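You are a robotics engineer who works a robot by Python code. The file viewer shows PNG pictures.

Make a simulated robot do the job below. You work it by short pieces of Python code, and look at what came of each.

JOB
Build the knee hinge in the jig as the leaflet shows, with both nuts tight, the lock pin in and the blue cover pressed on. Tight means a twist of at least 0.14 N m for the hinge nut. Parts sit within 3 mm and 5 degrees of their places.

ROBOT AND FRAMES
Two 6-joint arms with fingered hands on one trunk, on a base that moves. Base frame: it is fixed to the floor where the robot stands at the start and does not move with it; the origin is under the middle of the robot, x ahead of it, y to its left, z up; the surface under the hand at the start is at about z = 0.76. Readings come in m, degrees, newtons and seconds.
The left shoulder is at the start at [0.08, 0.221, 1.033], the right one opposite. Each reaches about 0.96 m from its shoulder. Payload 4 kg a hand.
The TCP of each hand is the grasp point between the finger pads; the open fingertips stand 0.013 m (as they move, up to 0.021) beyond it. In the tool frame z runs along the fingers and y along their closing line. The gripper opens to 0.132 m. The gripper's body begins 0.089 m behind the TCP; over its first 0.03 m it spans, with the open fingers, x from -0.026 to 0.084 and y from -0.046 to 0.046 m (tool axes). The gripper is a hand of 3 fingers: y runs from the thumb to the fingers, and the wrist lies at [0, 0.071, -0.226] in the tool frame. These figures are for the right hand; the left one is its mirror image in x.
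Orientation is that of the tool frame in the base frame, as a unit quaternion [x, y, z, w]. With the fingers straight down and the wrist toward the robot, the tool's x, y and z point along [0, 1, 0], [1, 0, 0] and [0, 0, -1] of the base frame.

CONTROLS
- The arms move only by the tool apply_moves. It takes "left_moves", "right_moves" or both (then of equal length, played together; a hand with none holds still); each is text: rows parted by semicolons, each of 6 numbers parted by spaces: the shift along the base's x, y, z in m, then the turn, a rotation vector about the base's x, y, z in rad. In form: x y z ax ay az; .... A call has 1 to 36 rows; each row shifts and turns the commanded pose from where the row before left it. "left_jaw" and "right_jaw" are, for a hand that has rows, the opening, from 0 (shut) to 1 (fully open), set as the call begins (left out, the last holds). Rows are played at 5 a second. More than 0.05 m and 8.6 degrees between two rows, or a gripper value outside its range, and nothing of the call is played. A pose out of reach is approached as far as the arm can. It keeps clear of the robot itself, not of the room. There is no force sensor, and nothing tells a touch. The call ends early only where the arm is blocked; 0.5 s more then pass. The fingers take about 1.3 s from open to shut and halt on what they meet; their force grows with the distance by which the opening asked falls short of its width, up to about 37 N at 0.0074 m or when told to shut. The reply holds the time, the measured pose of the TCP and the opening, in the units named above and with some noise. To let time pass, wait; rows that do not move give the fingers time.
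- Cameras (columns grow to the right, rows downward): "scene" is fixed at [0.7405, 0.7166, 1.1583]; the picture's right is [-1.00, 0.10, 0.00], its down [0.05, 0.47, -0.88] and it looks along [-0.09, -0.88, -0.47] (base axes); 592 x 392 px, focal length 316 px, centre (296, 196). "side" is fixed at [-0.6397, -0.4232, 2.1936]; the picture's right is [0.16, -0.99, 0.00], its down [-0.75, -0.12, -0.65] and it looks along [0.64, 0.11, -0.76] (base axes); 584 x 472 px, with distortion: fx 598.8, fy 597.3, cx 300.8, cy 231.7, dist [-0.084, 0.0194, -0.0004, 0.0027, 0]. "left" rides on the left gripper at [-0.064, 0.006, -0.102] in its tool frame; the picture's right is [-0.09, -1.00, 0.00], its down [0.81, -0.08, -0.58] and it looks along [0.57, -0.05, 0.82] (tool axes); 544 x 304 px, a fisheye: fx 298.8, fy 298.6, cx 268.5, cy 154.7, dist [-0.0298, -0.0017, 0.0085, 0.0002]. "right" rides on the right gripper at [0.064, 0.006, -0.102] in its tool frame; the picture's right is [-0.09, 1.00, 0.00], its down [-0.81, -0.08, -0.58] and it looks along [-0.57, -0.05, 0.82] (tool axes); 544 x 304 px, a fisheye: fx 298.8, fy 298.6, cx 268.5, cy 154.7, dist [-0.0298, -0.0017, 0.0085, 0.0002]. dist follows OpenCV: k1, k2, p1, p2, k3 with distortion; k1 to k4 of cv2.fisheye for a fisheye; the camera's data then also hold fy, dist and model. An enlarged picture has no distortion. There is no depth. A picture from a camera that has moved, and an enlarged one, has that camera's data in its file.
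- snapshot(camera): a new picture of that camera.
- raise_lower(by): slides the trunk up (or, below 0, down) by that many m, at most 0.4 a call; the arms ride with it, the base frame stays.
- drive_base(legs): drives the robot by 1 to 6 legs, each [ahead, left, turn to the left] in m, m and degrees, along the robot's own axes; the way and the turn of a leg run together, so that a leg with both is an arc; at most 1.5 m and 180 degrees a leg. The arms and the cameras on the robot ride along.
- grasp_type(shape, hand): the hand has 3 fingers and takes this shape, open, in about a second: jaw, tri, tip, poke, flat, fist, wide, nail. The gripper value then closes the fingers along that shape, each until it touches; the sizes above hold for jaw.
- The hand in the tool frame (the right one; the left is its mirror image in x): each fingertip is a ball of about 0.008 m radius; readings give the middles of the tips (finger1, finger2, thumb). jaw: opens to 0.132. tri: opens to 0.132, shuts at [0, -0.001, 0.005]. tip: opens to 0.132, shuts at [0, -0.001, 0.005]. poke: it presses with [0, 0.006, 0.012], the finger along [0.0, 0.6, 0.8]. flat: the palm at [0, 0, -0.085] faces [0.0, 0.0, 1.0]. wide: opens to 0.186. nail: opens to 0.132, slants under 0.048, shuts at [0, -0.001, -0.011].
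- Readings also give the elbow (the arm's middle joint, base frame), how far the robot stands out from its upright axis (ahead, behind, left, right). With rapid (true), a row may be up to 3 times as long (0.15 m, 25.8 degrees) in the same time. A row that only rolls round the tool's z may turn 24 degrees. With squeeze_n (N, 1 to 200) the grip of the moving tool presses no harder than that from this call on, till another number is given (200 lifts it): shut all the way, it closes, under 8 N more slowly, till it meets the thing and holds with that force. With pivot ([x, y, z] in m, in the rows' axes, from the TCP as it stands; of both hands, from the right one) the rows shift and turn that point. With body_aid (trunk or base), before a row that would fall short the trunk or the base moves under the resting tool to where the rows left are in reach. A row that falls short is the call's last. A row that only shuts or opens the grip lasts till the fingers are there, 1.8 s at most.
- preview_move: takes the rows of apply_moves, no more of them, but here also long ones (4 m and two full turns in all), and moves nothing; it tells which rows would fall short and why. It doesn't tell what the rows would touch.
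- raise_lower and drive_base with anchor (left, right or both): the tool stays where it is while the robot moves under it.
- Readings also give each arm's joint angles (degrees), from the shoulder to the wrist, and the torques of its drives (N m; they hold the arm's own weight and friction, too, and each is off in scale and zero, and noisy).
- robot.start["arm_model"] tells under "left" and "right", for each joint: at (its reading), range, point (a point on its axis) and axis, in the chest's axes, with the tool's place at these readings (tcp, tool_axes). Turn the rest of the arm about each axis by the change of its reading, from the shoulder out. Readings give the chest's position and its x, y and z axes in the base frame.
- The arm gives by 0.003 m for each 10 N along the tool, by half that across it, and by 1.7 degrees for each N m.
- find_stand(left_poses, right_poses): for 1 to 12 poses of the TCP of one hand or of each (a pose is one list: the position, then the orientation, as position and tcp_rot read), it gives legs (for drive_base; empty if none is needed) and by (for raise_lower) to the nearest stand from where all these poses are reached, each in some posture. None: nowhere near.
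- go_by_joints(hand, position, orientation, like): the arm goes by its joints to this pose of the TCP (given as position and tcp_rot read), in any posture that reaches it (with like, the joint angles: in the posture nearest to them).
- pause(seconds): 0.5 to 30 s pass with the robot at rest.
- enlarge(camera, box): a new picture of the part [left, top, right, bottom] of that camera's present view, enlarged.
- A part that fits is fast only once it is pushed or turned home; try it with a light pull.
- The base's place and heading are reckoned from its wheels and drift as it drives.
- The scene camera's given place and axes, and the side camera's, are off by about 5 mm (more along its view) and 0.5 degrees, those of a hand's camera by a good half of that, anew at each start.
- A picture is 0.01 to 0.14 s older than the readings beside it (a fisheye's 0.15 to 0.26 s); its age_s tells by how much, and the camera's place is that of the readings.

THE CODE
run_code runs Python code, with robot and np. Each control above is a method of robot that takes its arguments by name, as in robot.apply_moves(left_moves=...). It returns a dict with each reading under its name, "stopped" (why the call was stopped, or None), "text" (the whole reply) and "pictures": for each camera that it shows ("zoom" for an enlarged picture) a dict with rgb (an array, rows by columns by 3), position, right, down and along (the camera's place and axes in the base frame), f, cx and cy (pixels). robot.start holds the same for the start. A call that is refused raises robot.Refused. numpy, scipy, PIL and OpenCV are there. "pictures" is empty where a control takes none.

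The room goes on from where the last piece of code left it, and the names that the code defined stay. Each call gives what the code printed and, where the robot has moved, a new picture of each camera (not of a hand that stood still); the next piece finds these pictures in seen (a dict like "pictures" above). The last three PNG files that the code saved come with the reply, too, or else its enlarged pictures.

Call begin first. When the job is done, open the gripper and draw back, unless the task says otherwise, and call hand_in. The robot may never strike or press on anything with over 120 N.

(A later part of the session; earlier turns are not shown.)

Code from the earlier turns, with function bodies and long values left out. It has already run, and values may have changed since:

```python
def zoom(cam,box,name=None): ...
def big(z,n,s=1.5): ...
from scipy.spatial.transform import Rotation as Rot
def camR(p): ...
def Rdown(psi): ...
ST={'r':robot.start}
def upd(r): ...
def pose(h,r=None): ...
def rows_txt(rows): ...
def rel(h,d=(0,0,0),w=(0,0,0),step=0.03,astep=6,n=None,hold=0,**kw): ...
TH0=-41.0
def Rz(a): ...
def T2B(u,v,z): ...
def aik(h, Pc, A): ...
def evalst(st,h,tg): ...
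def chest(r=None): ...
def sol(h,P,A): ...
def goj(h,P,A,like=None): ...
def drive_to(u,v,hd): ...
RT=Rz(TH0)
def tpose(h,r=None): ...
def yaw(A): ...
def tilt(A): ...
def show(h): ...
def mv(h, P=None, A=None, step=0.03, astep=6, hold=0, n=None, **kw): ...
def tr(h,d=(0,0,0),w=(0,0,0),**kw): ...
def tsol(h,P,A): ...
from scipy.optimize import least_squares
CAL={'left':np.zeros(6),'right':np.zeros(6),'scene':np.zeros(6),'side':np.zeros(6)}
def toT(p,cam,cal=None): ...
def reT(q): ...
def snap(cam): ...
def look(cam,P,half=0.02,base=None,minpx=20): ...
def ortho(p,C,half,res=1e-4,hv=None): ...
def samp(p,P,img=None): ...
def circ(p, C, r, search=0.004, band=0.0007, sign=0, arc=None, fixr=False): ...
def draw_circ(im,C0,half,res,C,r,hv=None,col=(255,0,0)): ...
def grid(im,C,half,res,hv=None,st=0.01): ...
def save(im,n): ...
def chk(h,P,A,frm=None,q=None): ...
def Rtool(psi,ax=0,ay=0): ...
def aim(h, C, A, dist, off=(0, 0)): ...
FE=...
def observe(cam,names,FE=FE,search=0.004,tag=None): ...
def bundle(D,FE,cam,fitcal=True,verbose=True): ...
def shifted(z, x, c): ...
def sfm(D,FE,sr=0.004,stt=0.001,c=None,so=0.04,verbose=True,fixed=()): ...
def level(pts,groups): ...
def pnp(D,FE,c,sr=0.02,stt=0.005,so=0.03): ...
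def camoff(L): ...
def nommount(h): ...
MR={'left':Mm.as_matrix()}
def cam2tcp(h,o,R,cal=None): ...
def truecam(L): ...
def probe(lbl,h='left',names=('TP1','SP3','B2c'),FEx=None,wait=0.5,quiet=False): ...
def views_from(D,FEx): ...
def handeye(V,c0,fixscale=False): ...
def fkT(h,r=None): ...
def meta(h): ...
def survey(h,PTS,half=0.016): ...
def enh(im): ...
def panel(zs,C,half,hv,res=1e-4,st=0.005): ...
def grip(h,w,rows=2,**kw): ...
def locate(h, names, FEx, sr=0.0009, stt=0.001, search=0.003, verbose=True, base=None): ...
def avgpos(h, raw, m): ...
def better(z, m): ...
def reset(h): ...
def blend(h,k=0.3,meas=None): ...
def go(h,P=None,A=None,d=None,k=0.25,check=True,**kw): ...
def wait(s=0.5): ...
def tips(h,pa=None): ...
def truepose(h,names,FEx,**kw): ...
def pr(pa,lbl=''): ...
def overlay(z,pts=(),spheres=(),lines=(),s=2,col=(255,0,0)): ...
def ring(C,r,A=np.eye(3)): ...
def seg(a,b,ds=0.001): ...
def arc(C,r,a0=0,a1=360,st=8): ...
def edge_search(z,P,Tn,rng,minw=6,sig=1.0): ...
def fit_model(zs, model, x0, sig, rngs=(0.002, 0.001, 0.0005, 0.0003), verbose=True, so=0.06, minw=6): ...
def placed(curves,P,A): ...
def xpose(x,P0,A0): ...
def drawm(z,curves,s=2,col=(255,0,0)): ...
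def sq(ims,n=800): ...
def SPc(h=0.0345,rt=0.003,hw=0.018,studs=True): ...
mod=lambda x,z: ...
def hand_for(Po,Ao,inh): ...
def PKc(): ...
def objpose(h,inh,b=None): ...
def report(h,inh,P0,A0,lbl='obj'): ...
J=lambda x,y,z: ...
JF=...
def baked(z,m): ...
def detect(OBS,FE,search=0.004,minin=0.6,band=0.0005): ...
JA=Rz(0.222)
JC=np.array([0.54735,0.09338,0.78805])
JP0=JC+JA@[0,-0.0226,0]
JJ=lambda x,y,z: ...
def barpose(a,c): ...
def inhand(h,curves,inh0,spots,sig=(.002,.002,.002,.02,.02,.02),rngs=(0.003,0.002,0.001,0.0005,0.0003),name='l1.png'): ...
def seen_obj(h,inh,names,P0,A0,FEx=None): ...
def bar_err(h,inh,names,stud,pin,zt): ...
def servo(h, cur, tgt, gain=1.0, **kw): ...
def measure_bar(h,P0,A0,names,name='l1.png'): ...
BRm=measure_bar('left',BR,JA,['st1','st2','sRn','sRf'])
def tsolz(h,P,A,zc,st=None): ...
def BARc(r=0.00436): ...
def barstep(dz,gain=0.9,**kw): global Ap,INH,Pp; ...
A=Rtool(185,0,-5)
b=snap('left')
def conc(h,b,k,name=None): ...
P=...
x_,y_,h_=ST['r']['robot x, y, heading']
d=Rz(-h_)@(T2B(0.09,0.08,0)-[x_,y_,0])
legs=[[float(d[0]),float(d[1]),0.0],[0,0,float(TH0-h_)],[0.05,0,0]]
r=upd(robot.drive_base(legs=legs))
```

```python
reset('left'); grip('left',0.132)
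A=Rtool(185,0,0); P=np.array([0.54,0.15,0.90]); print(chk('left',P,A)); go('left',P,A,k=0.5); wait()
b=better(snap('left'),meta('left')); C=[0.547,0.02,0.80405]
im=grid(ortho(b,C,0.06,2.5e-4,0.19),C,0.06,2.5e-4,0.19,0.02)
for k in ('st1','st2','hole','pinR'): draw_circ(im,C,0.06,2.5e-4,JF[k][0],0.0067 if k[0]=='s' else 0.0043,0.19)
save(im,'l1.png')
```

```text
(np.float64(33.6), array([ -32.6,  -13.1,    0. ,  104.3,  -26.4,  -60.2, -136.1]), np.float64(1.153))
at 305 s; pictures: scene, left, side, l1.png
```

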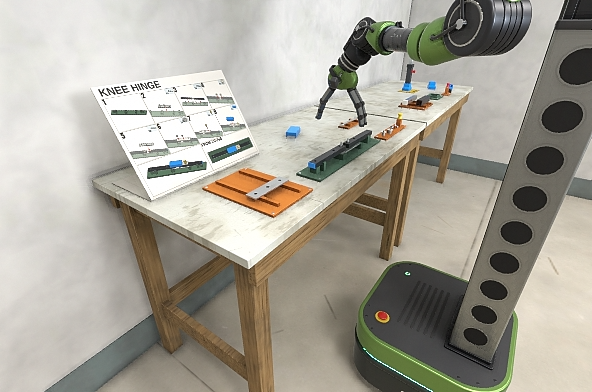

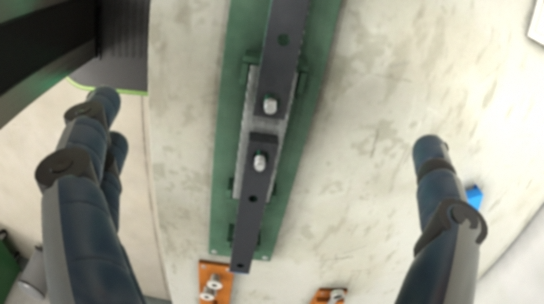

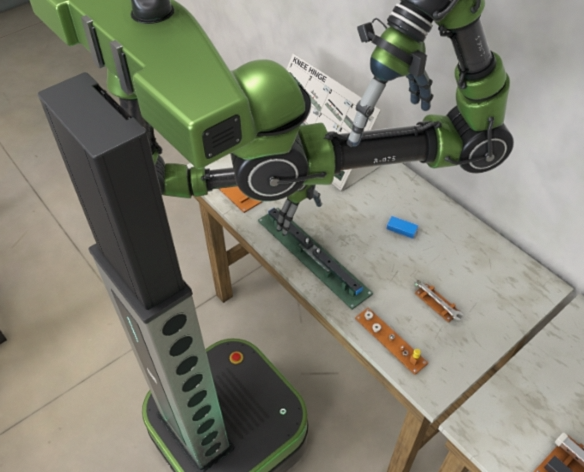

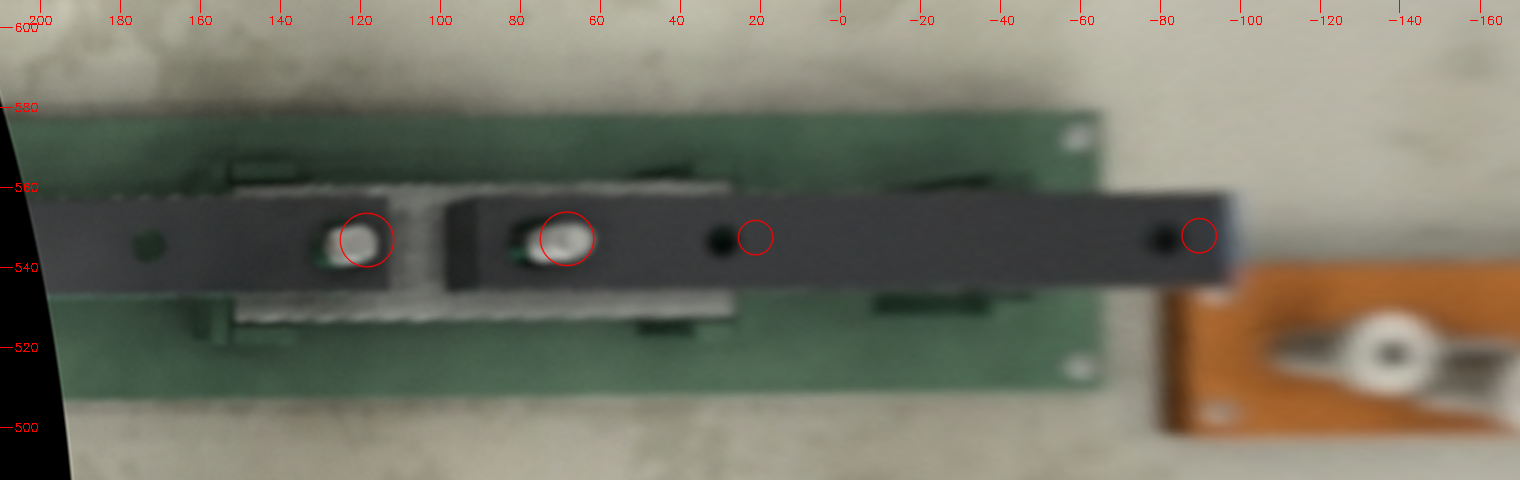

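```python
zb=0.80405
JF['Rb']=(np.r_[(BRm[0]+BRm[1]@[0,0.03205,0])[:2],zb],0.00428,1); JF['Rc']=(np.r_[(BRm[0]+BRm[1]@[0,-0.0791,0])[:2],zb],0.00428,1)
JF['Lb']=(JJ(0.0008,0.072,0.016),0.00428,1); JF['Lc']=(JJ(0.0004,0.183,0.016),0.00428,1)
def move_model(dP,dyaw,c):
    global JC,JA,JP0
    R=Rz(dyaw); f=lambda p:c+R@(np.array(p)-c)+dP
    for F in (JF,FE):
        for n in F: F[n]=(f(F[n][0]),)+tuple(F[n][1:])
    JC=f(JC); JP0=f(JP0); JA=R@JA
move_model(np.array([-0.0016,0.0083,0]),0,JC)
NM=['st1','st2','Rb','Rc','Lb','Lc','sLn','sLf','sRn','sRf']
JV3=[survey('left',{k:JF[k][0] for k in NM},0.008)]
for P,psi,ay in [((0.54,0.06,0.88),185,0),((0.50,0.10,0.885),215,0),((0.51,0.27,0.89),215,0),((0.53,0.21,0.92),200,-15)]:
    A=Rtool(psi,0,ay); c=chk('left',P,A); print(P,c)
    if c[0]<2: continue
    go('left',P,A); wait(); JV3.append(survey('left',{k:JF[k][0] for k in NM},0.008))
ob=[(k,baked(z,v['meta']),200+i) for i,v in enumerate(JV3) for k,z in v['z'].items()]
DJ3=detect(ob,JF,search=0.002,minin=0.5); print(len(ob),len(DJ3),{k:sum(d[0]==k for d in DJ3) for k in NM})
pts,X=sfm(DJ3,JF,sr=0.0009,stt=0.0004,so=0.05)
for n in pts: print(n,(pts[n]*1e3).round(2),((pts[n]-JF[n][0])*1e3).round(2)); save(np.zeros((8,8,3),np.uint8),'l1.png')
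```

```text
(0.54, 0.06, 0.88) (np.float64(40.6), array([ -45.1,   -4.2,    0. ,   92.6,  -32.9,  -64. , -122.2]), np.float64(1.153))
(0.5, 0.1, 0.885) (np.float64(30.6), array([-47.6,  -7.8,   0. ,  97. , -39.7, -84.4, -95.7]), np.float64(1.152))
(0.51, 0.27, 0.89) (np.float64(33.7), array([ -17.4,  -20.5,    0. ,  108.6,  -33.8,  -65. , -119.9]), np.float64(1.154))
(0.53, 0.21, 0.92) (np.float64(35.7), array([ -33. ,  -10.2,    0. ,  103.9,  -39.9,  -79.3, -130.5]), np.float64(1.153))
35 33 {'st1': 4, 'st2': 5, 'Rb': 5, 'Rc': 3, 'Lb': 4, 'Lc': 2, 'sLn': 1, 'sLf': 2, 'sRn': 3, 'sRf': 4}
rms mm 0.4663826192124582 median 0.03506492946420352
   200 7 rot deg [-0.07 -0.03 -0.09] t mm [ 0.17 -0.65 -1.  ]
   201 5 rot deg [0.   0.01 0.02] t mm [-0.04  0.17 -0.27]
   202 7 rot deg [ 0.14 -0.02  0.03] t mm [0.25 0.24 0.44]
   203 8 rot deg [-0.02 -0.01  0.02] t mm [ 0.01 -0.04  0.18]
   204 6 rot deg [-0.01  0.04  0.  ] t mm [-0.42  0.15  0.36]
Lb [545.6  173.   804.43] [-0.68 -0.68  0.38]
Lc [544.13 284.07 804.85] [-1.31 -0.61  0.8 ]
Rb [547.2   28.4  803.72] [ 0.73 -1.11 -0.33]
Rc [547.83 -83.11 803.49] [ 1.19 -1.47 -0.56]
sLf [577.68 313.76 769.05] [-1.39 -0.76  1.03]
sLn [509.99 313.11 767.84] [-0.79 -1.1  -0.12]
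sRf [ 581.77 -111.2   768.12] [ 1.07 -0.26  0.04]
sRn [ 513.67 -112.46  767.6 ] [ 1.21 -1.4  -0.58]
st1 [545.47 125.81 818.47] [ 0.09 -0.73 -0.09]
st2 [546.11  75.5  818.29] [ 0.41 -1.03 -0.37]
at 313 s; pictures: scene, left, side, l1.png
```

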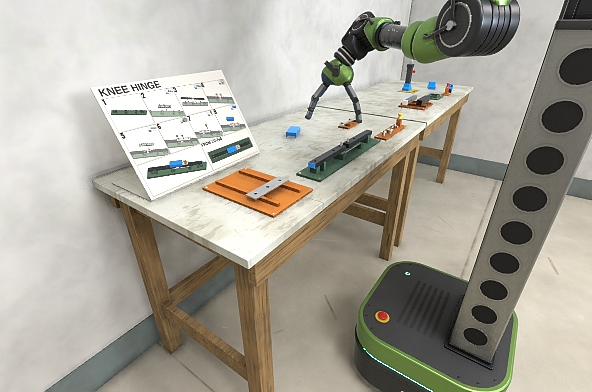

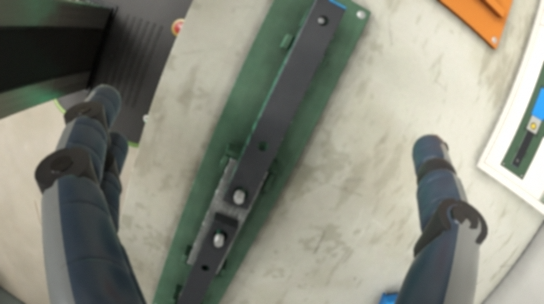

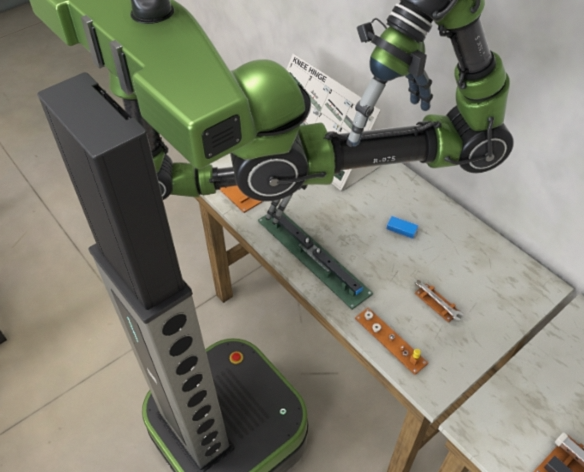

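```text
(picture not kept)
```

```python
def rigid(D,F,free=(),sr=0.0009,stt=0.0004,so=0.05,calcam=None):
    tags=sorted({d[4] for d in D},key=str); nv=len(tags); ti=np.array([tags.index(d[4]) for d in D]); free=list(free)
    P0=np.array([F[d[0]][0] for d in D]); c=JC.copy(); fi=np.array([free.index(d[0]) if d[0] in free else -1 for d in D])
    Rn=np.array([RT.T@camR(d[1]['raw']) for d in D]); On=np.array([RT.T@d[1]['raw']['position'] for d in D])
    dc=np.array([[(d[2][0]-d[1]['cx'])/d[1]['f'],(d[2][1]-d[1]['cy'])/d[1]['f'],1] for d in D]); dc/=np.linalg.norm(dc,axis=1)[:,None]
    cal0=np.array([CAL[d[1]['cam']] for d in D]); isc=np.array([d[1]['cam']==calcam for d in D])
    def res(x):
        X=x[10:10+6*nv].reshape(nv,6); Fp=np.vstack([x[10+6*nv:].reshape(-1,3),np.zeros((1,3))]); cal=np.where(isc[:,None],x[4:10],cal0)
        P=c+Rot.from_rotvec([0,0,x[3]]).apply(P0+Fp[fi]-c)+x[:3]
        o=On+np.einsum('nij,nj->ni',Rn,cal[:,3:])+X[ti,3:]; d=Rot.from_rotvec(X[ti,:3]).apply(np.einsum('nij,nj->ni',Rn,Rot.from_rotvec(cal[:,:3]).apply(dc))); w=P-o
        e=((w-d*(w*d).sum(1)[:,None])*1e3/so); n=np.linalg.norm(e,axis=1)[:,None]+1e-9; e=e/n*2*np.sqrt(np.log1p((n/2)**2))
        return np.r_[e.ravel(),(X/np.r_[[sr]*3,[stt]*3]).ravel(),x[4:10]/np.r_[[0.01]*3,[0.004]*3],x[10+6*nv:]/0.005]
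    x0=np.zeros(10+6*nv+3*len(free))
    if calcam: x0[4:10]=CAL[calcam]
    f=least_squares(res,x0,x_scale=1e-3); sd=np.sqrt(np.diag(np.linalg.inv(f.jac.T@f.jac))); e=np.linalg.norm(f.fun[:3*len(D)].reshape(-1,3),axis=1)*so
    print('shift',(f.x[:3]*1e3).round(2),'+-',(sd[:3]*1e3).round(2),'yaw %.3f'%np.degrees(f.x[3]),'median res %.3f'%np.median(e),'bad',[(D[i][0],D[i][4]) for i in np.where(e>0.15)[0]])
    X=f.x[10:10+6*nv].reshape(nv,6); print('view rms rot',np.degrees(X[:,:3]).std(0).round(3),'t',(X[:,3:].std(0)*1e3).round(2))
    if calcam: print('cal',np.degrees(f.x[4:7]).round(3),(f.x[7:10]*1e3).round(2),'+-',(sd[7:10]*1e3).round(2))
    return f.x[:4],f.x[4:10],dict(zip(free,f.x[10+6*nv:].reshape(-1,3))),dict(zip(tags,X))
move_model(np.array([0.0001,-0.0009,0]),0.3,JC)
DJ3=detect(ob,JF,search=0.0015,minin=0.5)
m,_,fr,X=rigid(DJ3,JF,['Lb','Lc','Rb','Rc']); print({k:(v*1e3).round(2) for k,v in fr.items()})
for k in fr: JF[k]=(JF[k][0]+fr[k]*[1,1,0],)+tuple(JF[k][1:])
move_model(m[:3],np.degrees(m[3]),JC); print(JC,yaw(JA)-90)
go('left',[0.53,0.25,0.95],Rdown(235)); go('left',[0.50,0.45,0.98],Rdown(250)); show('left')
print(tsol('right',[0.5,-0.17,1.0],Rdown(130)))
r=goj('right',RT@np.array([0.5,-0.17,1.0]),RT@Rdown(130)); reset('right'); show('right')
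```

```text
shift [ 0.14 -0.03 -0.17] +- [0.2  0.19 0.2 ] yaw -0.019 median res 0.021 bad []
view rms rot [0.014 0.011 0.037] t [0.28 0.16 0.17]
{'Lb': array([-0.34, -0.18,  0.14]), 'Lc': array([-0.32,  0.15,  0.16]), 'Rb': array([ 0.12, -0.12, -0.  ]), 'Rc': array([ 0.09, -0.41, -0.14])}
[0.546  0.1008 0.7879] 0.5026431599305425
left P [0.5023 0.451  0.9824] psi 249.98 z-axis [ 0.002   0.0004 -1.    ] w 0.1315 q [17.5, -16.6, 0.0, 121.0, -30.9, -78.7, -128.8] t 317.3
(array([  -5.,  -22.,    0.,  128.,  -33.,  -82., -126.]), 19, array([ 0.12, -0.15,  1.17]))
like [  -5.  -22.    0.  128.  -33.  -82. -126.] margin 19
right P [ 0.5001 -0.1696  0.9989] psi 130.08 z-axis [ 0.0013 -0.0015 -1.    ] w 0.1321 q [-5.6, -22.3, 0.0, 128.2, -32.6, -82.2, -126.3] t 324.1
at 324 s; pictures: scene, right, left, side
```

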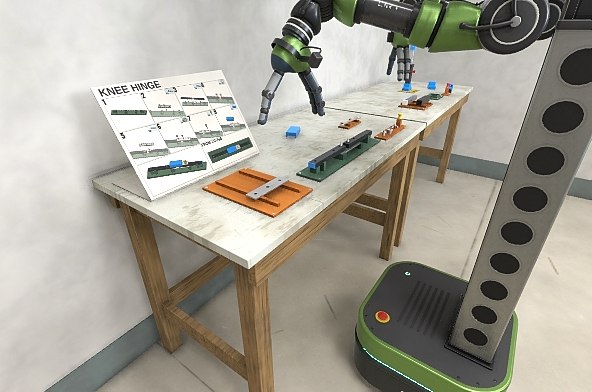

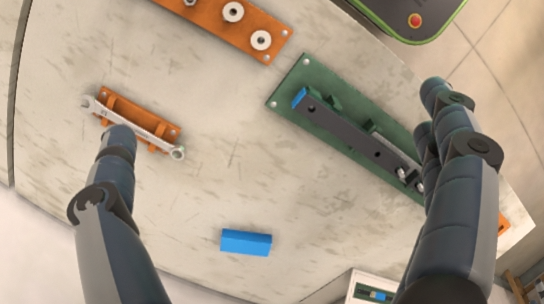

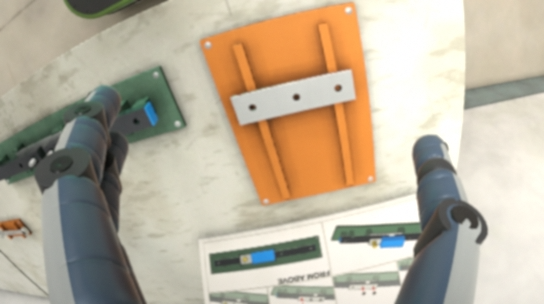

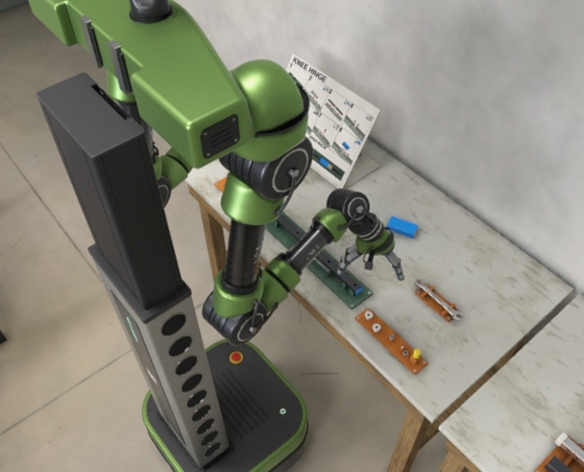

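```python
upd(robot.raise_lower(by=0.027)); reset('left'); reset('right'); print(ST['r']['chest position'])
RV=[]
def aimv(h,C,A,z):
    sx=-1 if h=='left' else 1; cp=A@np.array([0.064*sx,0.006,-0.102]); al=A@np.array([-0.573*sx,-0.054,0.818]); C=np.array(C); t=(C[2]-(z+cp[2]))/al[2]; return C-al*t-cp
for C,psi,ax,ay,z in [((0.546,-0.02,0.8),150,0,0,0.90),((0.546,0.09,0.8),165,0,0,0.87),((0.546,0.10,0.8),165,0,22,0.88),((0.546,0.07,0.8),120,0,0,0.87),((0.546,0.06,0.8),80,-10,0,0.87),((0.546,0.04,0.8),30,0,-5,0.865),((0.546,0.0,0.8),350,0,0,0.865),((0.546,0.03,0.8),310,0,0,0.87),((0.546,0.06,0.8),270,0,0,0.88),((0.546,0.0,0.8),310,0,15,0.87),((0.546,-0.03,0.8),0,-12,0,0.87),((0.546,-0.03,0.8),60,-12,0,0.87),((0.546,-0.04,0.8),130,15,0,0.89)]:
    A=Rtool(psi,ax,ay); P=aimv('right',C,A,z); c=chk('right',P,A); print(psi,P,c)
    if c[0]<2: continue
    go('right',P,A,astep=8,step=0.04); wait(); RV.append(survey('right',{k:JF[k][0] for k in NM},0.01))
obr=[(k,baked(z,v['meta']),300+i) for i,v in enumerate(RV) for k,z in v['z'].items()]
Dr=detect([o for o in obr if o[0][:2]!='st'],JF,search=0.006,minin=0.6); print(len(obr),len(Dr))
m,cal,fr,X=rigid(Dr,JF,calcam='right',so=0.5); save(np.zeros((8,8,3),np.uint8),'l1.png')
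```

```text
[0.1587, -0.0337, 1.5561]
150 [ 0.5009 -0.0834  0.9   ] (np.float64(24.0), array([ -22.5,  -21.3,    0. ,  106.2,  -35.1,  -63.2, -116.8]), np.float64(1.193))
165 [0.5262 0.0368 0.87  ] (np.float64(43.1), array([ -39.2,   -9.9,    0. ,   91.9,  -36.4,  -61.8, -113.4]), np.float64(1.18))
165 [0.5347 0.0774 0.88  ] (np.float64(33.0), array([ -49.5,    7.3,    0. ,   72.2,  -45.2,  -82. , -115.4]), np.float64(1.179))
120 [0.4944 0.0464 0.87  ] (np.float64(20.7), array([-45.7,  -4.3,   0. ,  86.6, -38.1, -94.3, -72.5]), np.float64(1.179))
80 [0.4891 0.063  0.87  ] (np.float64(8.2), array([ -40. ,   -2.3,    0. ,   85.9,  -19.2, -106.8,  -41.2]), np.float64(1.179))
30 [0.5194 0.0968 0.865 ] (np.float64(-2.8), array([ -39.1,   14.1,    0. ,   63.3,    2.9, -117.5,   11.9]), np.float64(1.181))
350 [0.5601 0.0513 0.865 ] (np.float64(-1.7), array([ -23.2,   12.6,    0. ,   65.4,   22.7, -111.4,   35.7]), np.float64(1.181))
310 [0.5927 0.0622 0.87  ] (np.float64(-0.6), array([-19. ,  11.6,   0. ,  67.5,  37.3, -94.4,  67.5]), np.float64(1.181))
270 [0.6095 0.054  0.88  ] (np.float64(-0.3), array([-17.1,   5.3,   0. ,  77.4,  39.9, -73.1,  99. ]), np.float64(1.181))
310 [0.5735 0.017  0.87  ] (np.float64(2.1), array([-10. ,  -1.7,   0. ,  82.4,  41.2, -91.3,  52.1]), np.float64(1.18))
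0 [0.5366 0.0268 0.87  ] (np.float64(6.4), array([ -25.9,    0.4,    0. ,   83.2,   12.8, -108.6,   27.8]), np.float64(1.181))
60 [ 0.4921 -0.0097  0.87  ] (np.float64(3.1), array([ -27.4,   -8.3,    0. ,   92.2,  -15. , -107.6,  -33.6]), np.float64(1.179))
130 [ 0.4691 -0.0636  0.89  ] (np.float64(7.4), array([-46. , -19.5,   0. ,  98.8, -54.3, -89.2, -77.6]), np.float64(1.18))
70 38
shift [-1.1  -0.38 -1.6 ] +- [0.34 0.21 1.23] yaw 0.310 median res 0.194 bad [('Rb', 300), ('Rc', 300), ('Lc', 300), ('sRn', 300), ('sRf', 300), ('Rb', 301), ('Lb', 301), ('sLn', 301), ('Lb', 302), ('Rb', 303), ('Rc', 303), ('Lb', 303), ('sRn', 303), ('Rb', 304), ('Lb', 304), ('sLn', 304), ('sRn', 304), ('Lb', 305), ('Rc', 306), ('sRn', 306), ('sRf', 306), ('Rb', 307), ('Rc', 307), ('Lb', 307), ('Rb', 308)]
view rms rot [0.019 0.011 0.008] t [0.17 0.26 0.12]
cal [ 0.208 -0.161 -0.18 ] [-2.99  3.43 -1.78] +- [0.55 0.74 1.11]
at 348 s; pictures: scene, right, left, side, l1.png
```

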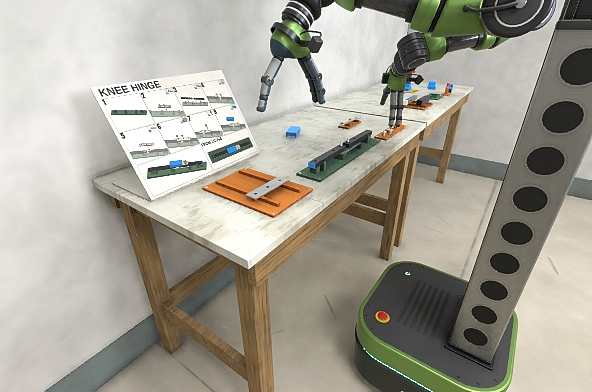

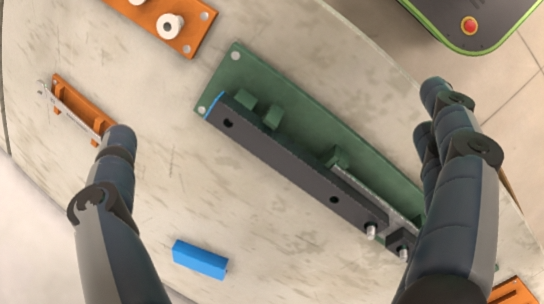

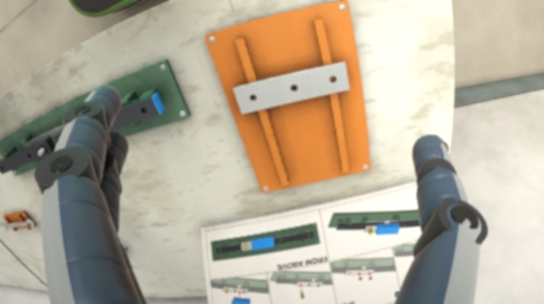

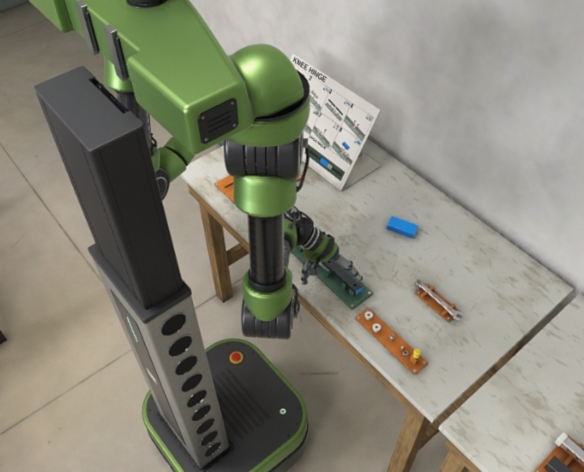

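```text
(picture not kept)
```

```python
CAL['right']=cal.copy()
Dr=detect(obr,JF,search=0.0025,minin=0.5); print(len(obr),len(Dr))
m,cal,fr,X=rigid(Dr,JF,calcam='right',so=0.15); CAL['right']=cal.copy()
m,cal,fr,X=rigid(Dr,JF,['Lb','Lc','Rb','Rc'],calcam='right',so=0.05); CAL['right']=cal.copy(); print({k:(v*1e3).round(2) for k,v in fr.items()})
for t in X: print(t,np.degrees(X[t][:3]).round(2),(X[t][3:]*1e3).round(2),[d[0] for d in Dr if d[4]==t])
Mr=Rot.concatenate([Rot.from_matrix(v['meta']['tp'][1].T@RT.T@camR(v['base']['raw'])) for v in RV]).mean(); print(np.degrees(Rot.from_matrix(Mr.as_matrix()@MR['right'].T).as_rotvec()))
print(np.mean([v['meta']['tp'][1].T@(RT.T@v['base']['raw']['position']-v['meta']['tp'][0]) for v in RV],0)*1e3)
```

```text
70 56
shift [-1.07 -0.46 -1.81] +- [0.27 0.17 0.98] yaw 0.346 median res 0.098 bad [('sLf', 300), ('sLn', 301)]
view rms rot [0.03  0.016 0.024] t [0.29 0.45 0.29]
cal [ 0.138 -0.147 -0.216] [-3.06  3.04 -1.53] +- [0.32 0.5  0.88]
shift [-1.18 -0.55 -1.83] +- [0.25 0.16 0.91] yaw 0.437 median res 0.031 bad []
view rms rot [0.042 0.032 0.03 ] t [0.32 0.49 0.35]
cal [ 0.127 -0.12  -0.292] [-3.18  2.97 -1.39] +- [0.26 0.45 0.82]
{'Lb': array([ 0.14, -0.13, -0.03]), 'Lc': array([ 0.13, -0.09, -0.17]), 'Rb': array([0.01, 0.04, 0.  ]), 'Rc': array([-0.06,  0.17, -0.02])}
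300 [-0.02 -0.09  0.02] [ 0.38 -0.84 -0.24] ['st1', 'st2', 'Rb', 'Rc', 'Lb', 'Lc', 'sLf', 'sRn', 'sRf']
301 [-0.05  0.01 -0.05] [-0.3   0.65 -0.62] ['st1', 'st2', 'Rb', 'Lb', 'Lc', 'sLn', 'sLf']
302 [ 0.02 -0.    0.04] [-0.19  0.18  0.1 ] ['st1', 'Rb', 'Lb']
303 [-0.02 -0.   -0.02] [ 0.56 -0.78 -0.05] ['st1', 'st2', 'Rb', 'Rc', 'Lb', 'sRn', 'sRf']
304 [ 0.08  0.03 -0.05] [ 0.12  0.38 -0.21] ['st1', 'st2', 'Rb', 'Lb', 'Lc', 'sLn', 'sRn']
305 [-0.07  0.02  0.01] [ 0.15  0.14 -0.19] ['st1', 'st2', 'Rb', 'Rc', 'Lb', 'sRn', 'sRf']
306 [-0.03 -0.03  0.03] [-0.24 -0.29  0.4 ] ['Rb', 'Rc', 'sRn', 'sRf']
307 [ 0.02 -0.    0.01] [-0.04  0.3   0.63] ['st1', 'st2', 'Rb', 'Rc', 'Lb', 'sRn']
308 [-0.04 -0.   -0.01] [-0.46  0.26  0.2 ] ['st1', 'st2', 'Rb', 'Rc', 'sRn', 'sRf']
[0.018  0.0271 0.0493]
[  63.9733    5.7161 -101.7555]
at 348 s; pictures: none, as the robot has not moved
```

```python
print(ST['r']['robot x, y, heading'],ST['r']['chest axes'])
v=survey('left',{**{k:JF[k][0] for k in NM},**{k:FE[k][0] for k in ('TP1','TP2','TP3')}},0.01); AF={**JF,**FE}
Dl=detect([(k,baked(z,v['meta']),400) for k,z in v['z'].items()],AF,search=0.004,minin=0.5); print([d[0] for d in Dl])
rigid(Dl,AF,so=0.1); save(np.zeros((8,8,3),np.uint8),'l1.png')
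```

```text
[0.157, -0.0314, -40.2] [[0.7613, -0.6484, -0.0008], [0.6484, 0.7613, -0.0002], [0.0008, -0.0004, 1.0]]
['st2', 'Rb', 'Lc', 'sLn', 'sLf', 'sRf', 'TP1', 'TP2', 'TP3']
shift [-0.32 -0.26  0.5 ] +- [0.58 0.45 0.47] yaw -0.089 median res 0.082 bad [('Lc', 400), ('sLn', 400), ('sLf', 400)]
view rms rot [0. 0. 0.] t [0. 0. 0.]
at 348 s; pictures: l1.png
```

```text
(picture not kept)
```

```python
ARM={'cur':'left','d':m[:3].copy(),'yaw':np.degrees(m[3])}
for k in fr: JF[k]=(JF[k][0]+fr[k]*[0.5,0.5,0],)+tuple(JF[k][1:])
def use(h):
    if h==ARM['cur']: return
    s=1 if h=='right' else -1; move_model(s*ARM['d'],s*ARM['yaw'],JC.copy()); ARM['cur']=h
use('right'); print(JC,yaw(JA)-90)
A=Rtool(150,0,15); P=aimv('right',(0.525,-0.24,0.78),A,0.90); print(P,chk('right',P,A)); go('right',P,A); wait()
b=better(snap('right'),meta('right')); C=[0.525,-0.24,0.765]
save(grid(ortho(b,C,0.05,2e-4,0.15),C,0.05,2e-4,0.15,0.02),'l1.png'); print(b['position'])
zs=[look('right',(0.52,-0.18,0.775),0.035,b),look('right',(0.52,-0.29,0.775),0.035,b)]; save(sq([z['rgb'] for z in zs],850),'l2.png')
```

```text
[0.5448 0.1002 0.786 ] 0.939497148699715
[ 0.4934 -0.2797  0.9   ] (np.float64(16.1), array([  12.9,  -19.9,    0. ,  103.8,  -29.5,  -51.3, -155.9]), np.float64(1.191))
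[ 0.474  -0.309   1.0192]
at 350 s; pictures: scene, right, side, l1.png, l2.png
```

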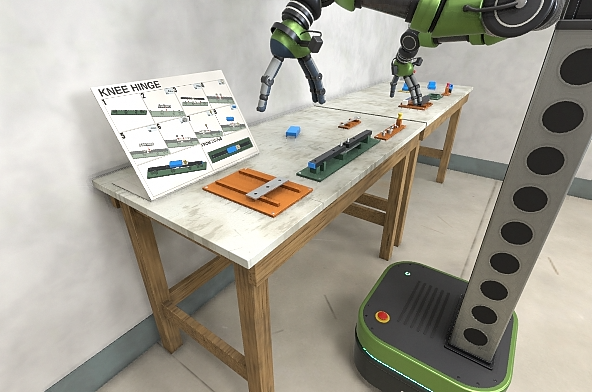

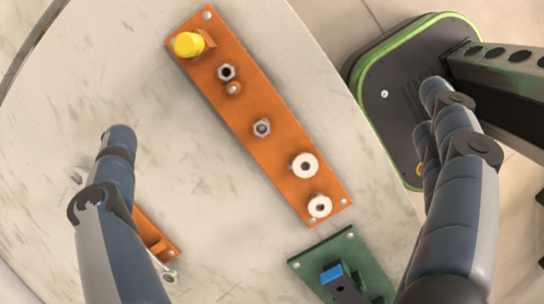

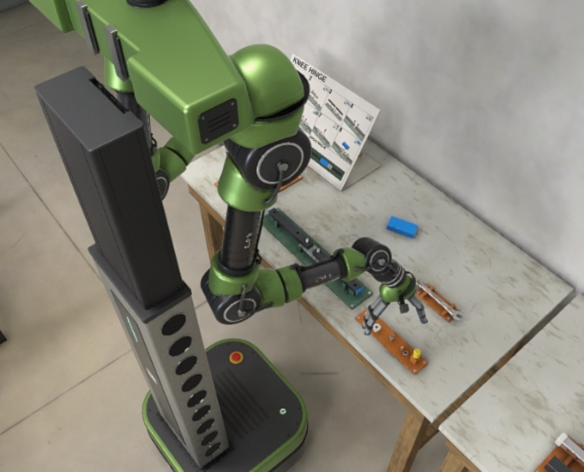

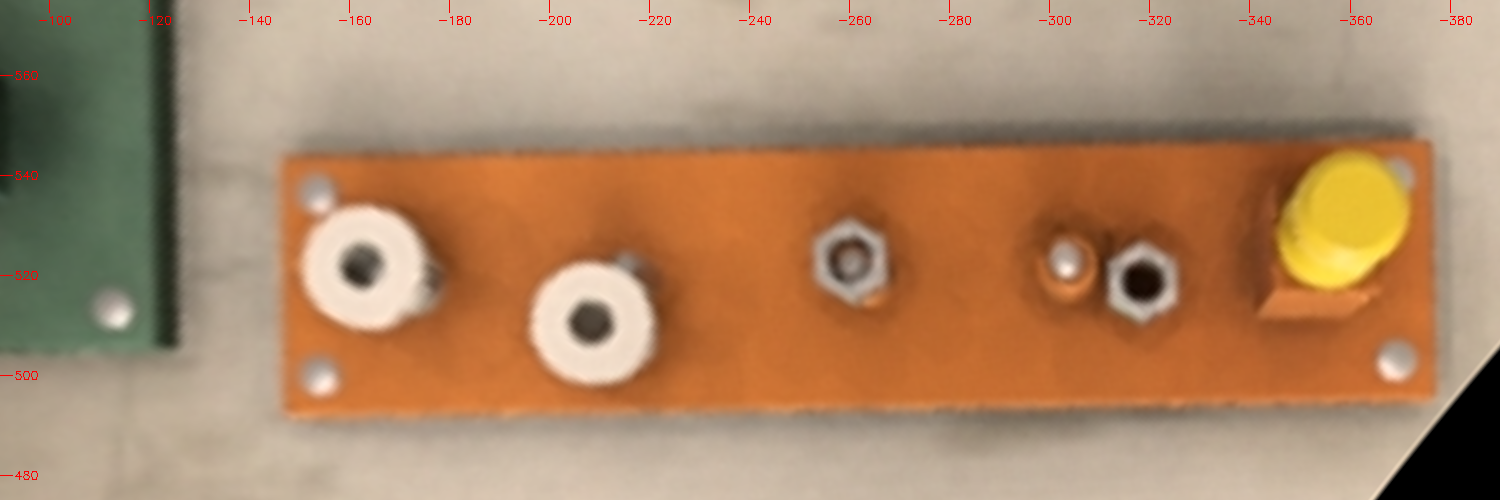

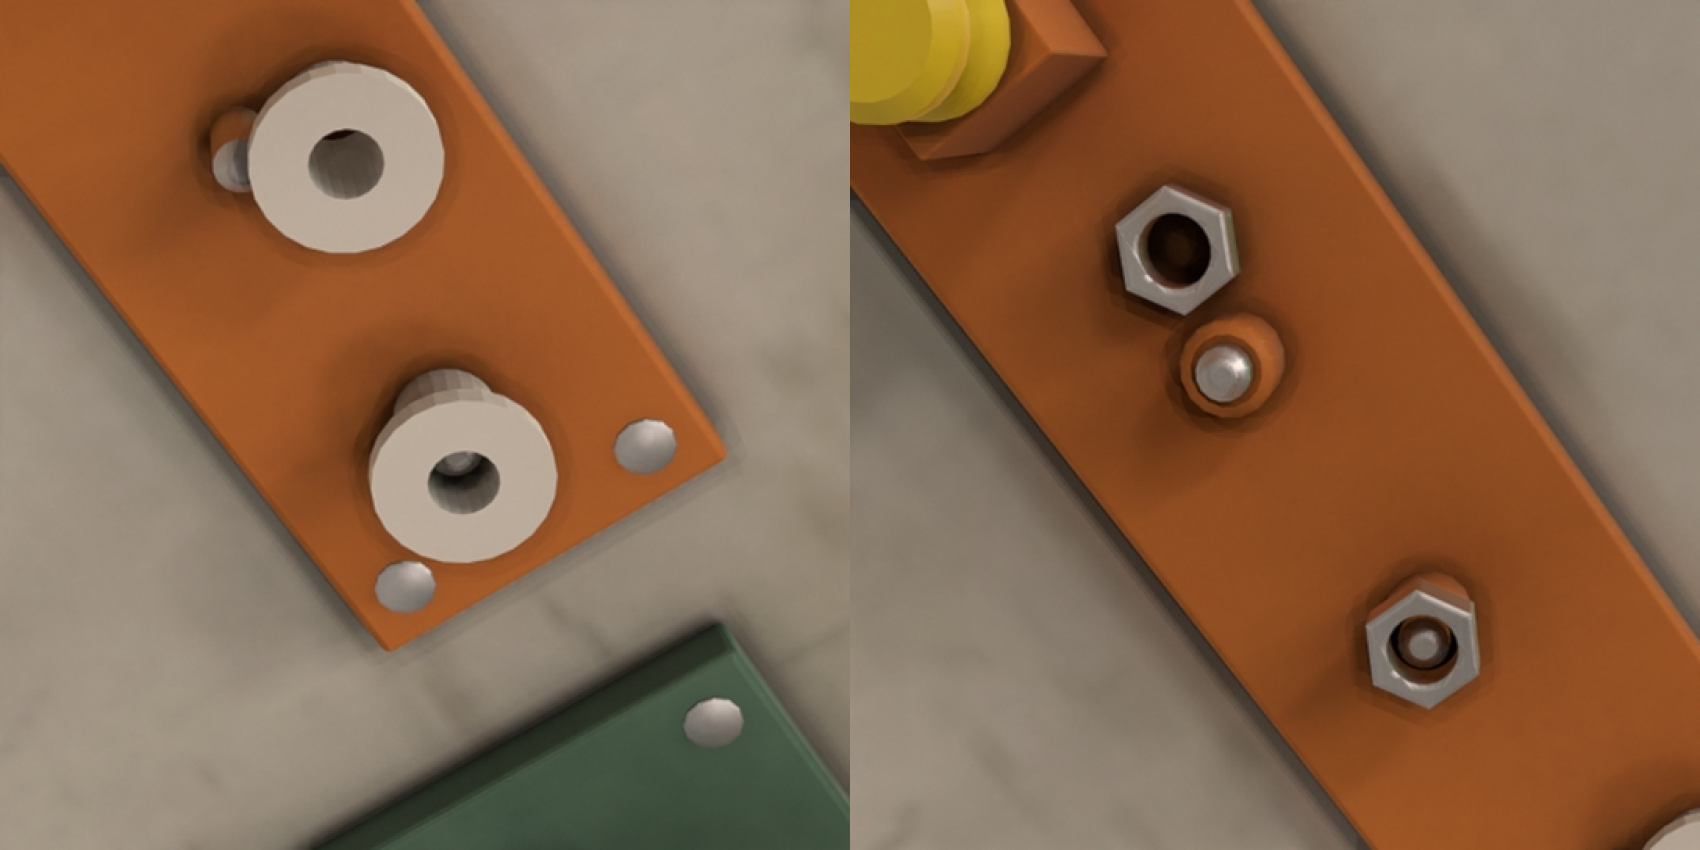

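```python
RB={'bs1':(0.518,-0.1745,0.785),'bs2':(0.5075,-0.217,0.785),'n1':(0.519,-0.2645,0.785),'post':(0.519,-0.304,0.783),'n2':(0.5175,-0.3185,0.772),'pin':(0.524,-0.351,0.81),
'r1':(0.4995,-0.154,0.765),'r2':(0.5365,-0.1535,0.765),'r3':(0.503,-0.3695,0.765),'r4':(0.540,-0.369,0.765)}
BV=[survey('right',RB,0.014)]
for C,psi,ax,ay,z in [((0.52,-0.2,0.78),150,0,0,0.86),((0.52,-0.2,0.78),110,0,0,0.86),((0.52,-0.3,0.78),110,0,0,0.87),((0.52,-0.3,0.78),50,0,0,0.87),((0.52,-0.27,0.78),10,0,0,0.87),((0.52,-0.26,0.78),90,0,-30,0.84)]:
    A=Rtool(psi,ax,ay); P=aimv('right',C,A,z); c=chk('right',P,A); print(psi,P,c)
    if c[0]<2: continue
    go('right',P,A,astep=8,step=0.04); wait(); BV.append(survey('right',RB,0.014))
v=BV[-1]; print(v['base']['position'])
save(sq([v['z'][k]['rgb'] for k in ('bs1','bs2','n1')],600),'l1.png'); save(sq([v['z'][k]['rgb'] for k in ('n2','pin')],800),'l2.png')
```

```text
150 [ 0.483 -0.252  0.86 ] (np.float64(7.0), array([  21.1,  -23.2,    0. ,  100.6,   -9.8,  -38.3, -165. ]), np.float64(1.194))
110 [ 0.4583 -0.2161  0.86  ] (np.float64(21.8), array([  2.7, -23.3,   0. , 100.7, -40.5, -66.3, -98.9]), np.float64(1.197))
110 [ 0.4515 -0.3178  0.87  ] (np.float64(42.6), array([  28.7,  -20.8,    0. ,  100.7,  -32.6,  -52.9, -124.4]), np.float64(1.192))
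50 [ 0.4703 -0.2496  0.87  ] (np.float64(13.0), array([  10.9,  -11.1,    0. ,   92.9,  -34.8, -102. ,  -61.6]), np.float64(1.181))
10 [ 0.5143 -0.1994  0.87  ] (np.float64(-5.2), array([   7.9,   -1. ,    0. ,   83. ,  -12.8, -120.2,  -19.9]), np.float64(1.179))
90 [ 0.3768 -0.2511  0.84  ] (np.float64(20.3), array([ 44. , -40.5,   0. ,  99.1, -46.6, -16.3, -82.1]), np.float64(1.185))
[ 0.311  -0.2315  0.9242]
at 361 s; pictures: scene, right, side, l1.png, l2.png
```

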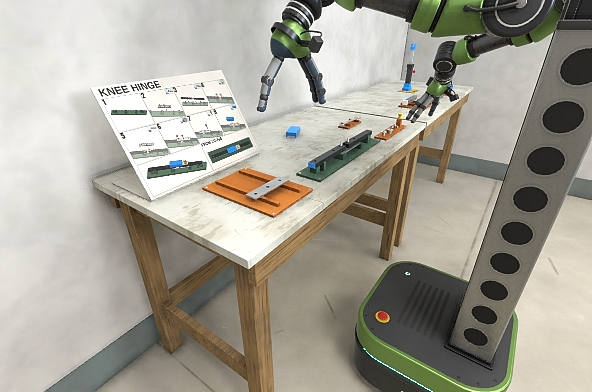

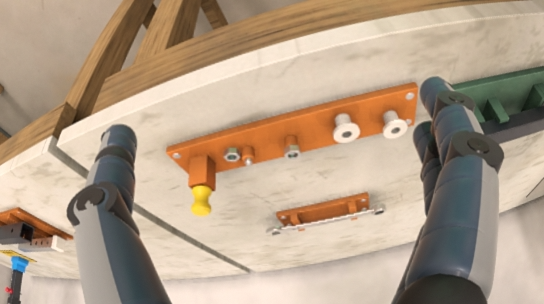

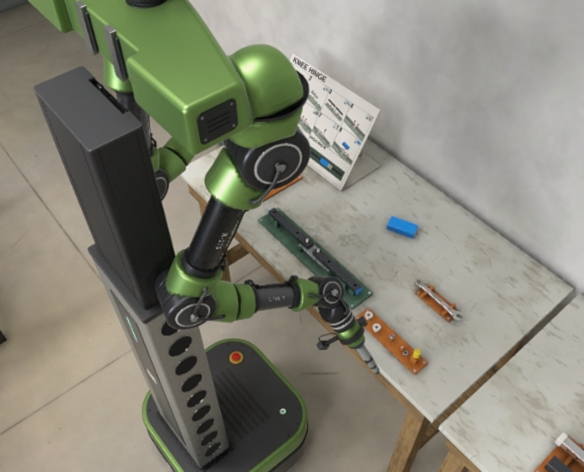

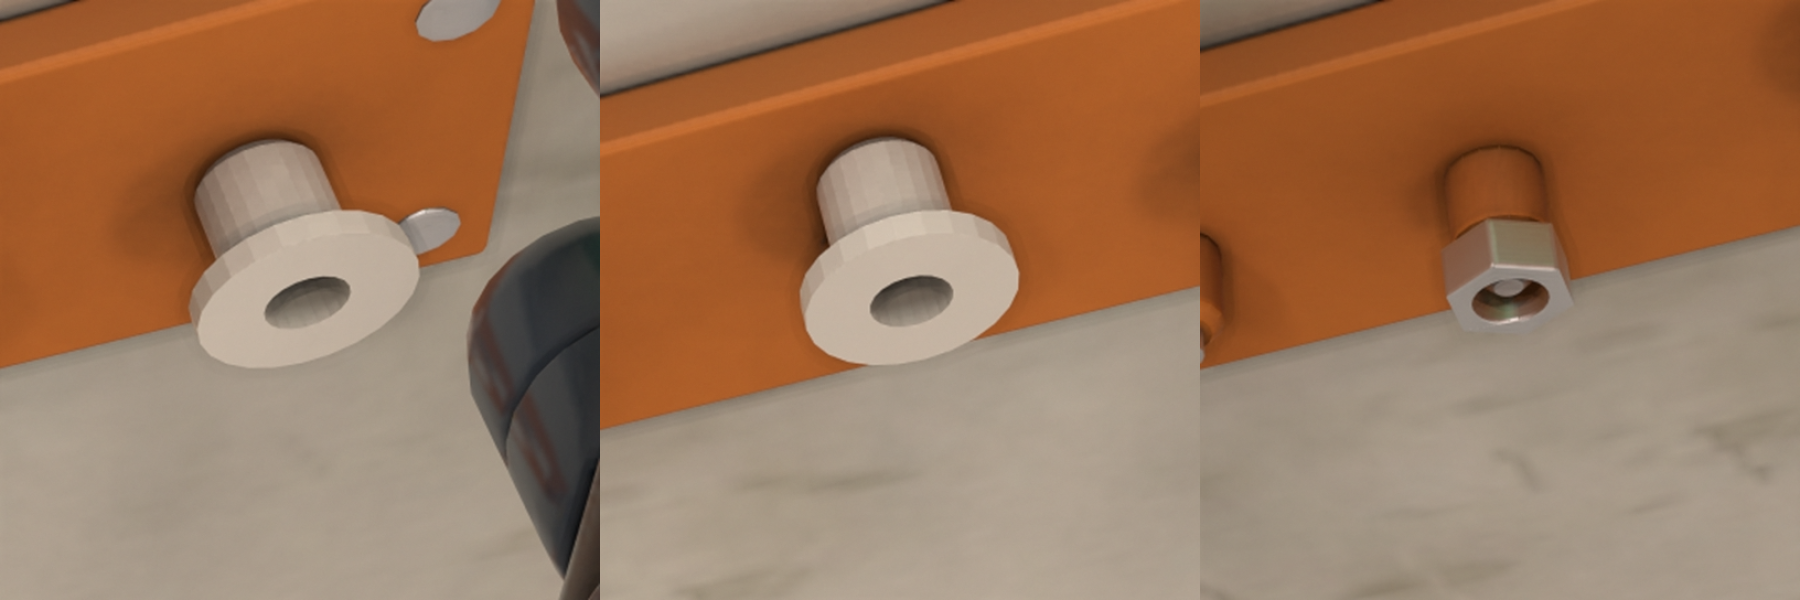

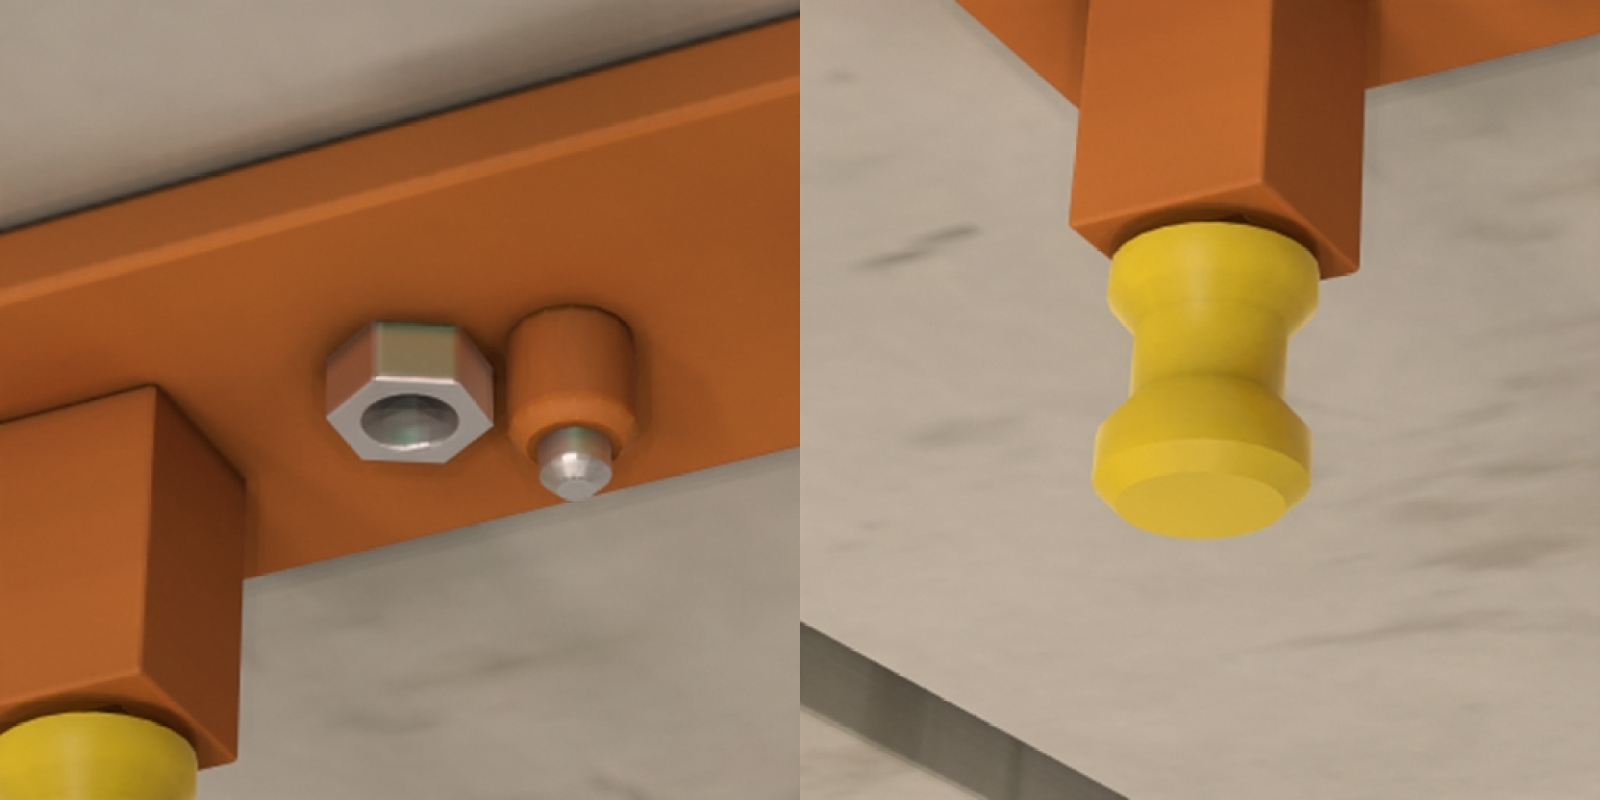

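```python
BF={'bs1':(np.array([0.518,-0.1735,0.7835]),0.0043,1),'bs2':(np.array([0.5075,-0.216,0.7835]),0.0043,1),'n1':(np.array([0.519,-0.264,0.7835]),0.004,1),'n2':(np.array([0.5175,-0.3185,0.771]),0.004,1),'pin':(np.array([0.522,-0.349,0.82]),0.007,0)}
for k in ('r1','r2','r3','r4'): BF[k]=(np.array(RB[k]),0.0039,-1)
obb=[(k,baked(z,v['meta']),500+i) for i,v in enumerate(BV) for k,z in v['z'].items() if k in BF]
for srch,so in ((0.005,0.3),(0.002,0.05)):
    Db=detect(obb,BF,search=srch,minin=0.45,band=0.0007); print(len(obb),len(Db),{k:sum(d[0]==k for d in Db) for k in BF})
    pts,X=sfm(Db,BF,sr=0.0009,stt=0.0004,so=so,verbose=so<0.1)
    for n in pts: BF[n]=(pts[n],)+BF[n][1:]
for n in pts: print(n,(pts[n]*1e3).round(2),round(np.median([d[3] for d in Db if d[0]==n])*2e3,2))
def corrected(z,v,tag,X): 
    x,c=X[tag]; return shifted(baked(z,v['meta']),x,c)
rows=[]
for k in ('bs1','bs2','n1','n2','pin'):
    row=[ortho(corrected(v['z'][k],v,500+i,X),BF[k][0],0.014,1e-4) for i,v in enumerate(BV) if k in v['z']][:6]
    row+= [np.zeros_like(row[0])]*(6-len(row)); rows.append(np.hstack(row))
save(np.vstack(rows),'l1.png'); XB=X
```

```text
51 46 {'bs1': 6, 'bs2': 6, 'n1': 6, 'n2': 6, 'pin': 5, 'r1': 5, 'r2': 5, 'r3': 5, 'r4': 2}
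51 46 {'bs1': 6, 'bs2': 6, 'n1': 6, 'n2': 6, 'pin': 5, 'r1': 5, 'r2': 5, 'r3': 5, 'r4': 2}
rms mm 0.02218713392664439 median 0.017961152271938605
   500 9 rot deg [ 0.02 -0.03  0.06] t mm [-0.12  0.58 -0.08]
   501 6 rot deg [ 0.    0.03 -0.09] t mm [-0.13  0.19 -0.49]
   502 8 rot deg [-0.02  0.01 -0.02] t mm [ 0.36 -0.24 -0.14]
   503 7 rot deg [-0.02 -0.    0.  ] t mm [-0.19 -0.37  0.41]
   504 8 rot deg [-0.08  0.   -0.02] t mm [ 0.47 -0.42  0.23]
   505 8 rot deg [ 0.11 -0.01  0.06] t mm [-0.32  0.3   0.05]
bs1 [ 517.76 -172.26  784.59] 8.5
bs2 [ 507.29 -214.68  784.68] 8.5
n1 [ 519.12 -262.41  784.57] 8.69
n2 [ 517.24 -317.    773.31] 8.69
pin [ 520.49 -348.41  820.97] 14.0
r1 [ 499.46 -153.51  766.78] 7.78
r2 [ 535.55 -152.95  766.78] 7.8
r3 [ 502.72 -367.7   767.33] 7.79
r4 [ 538.64 -367.06  767.37] 7.8
at 361 s; pictures: l1.png
```

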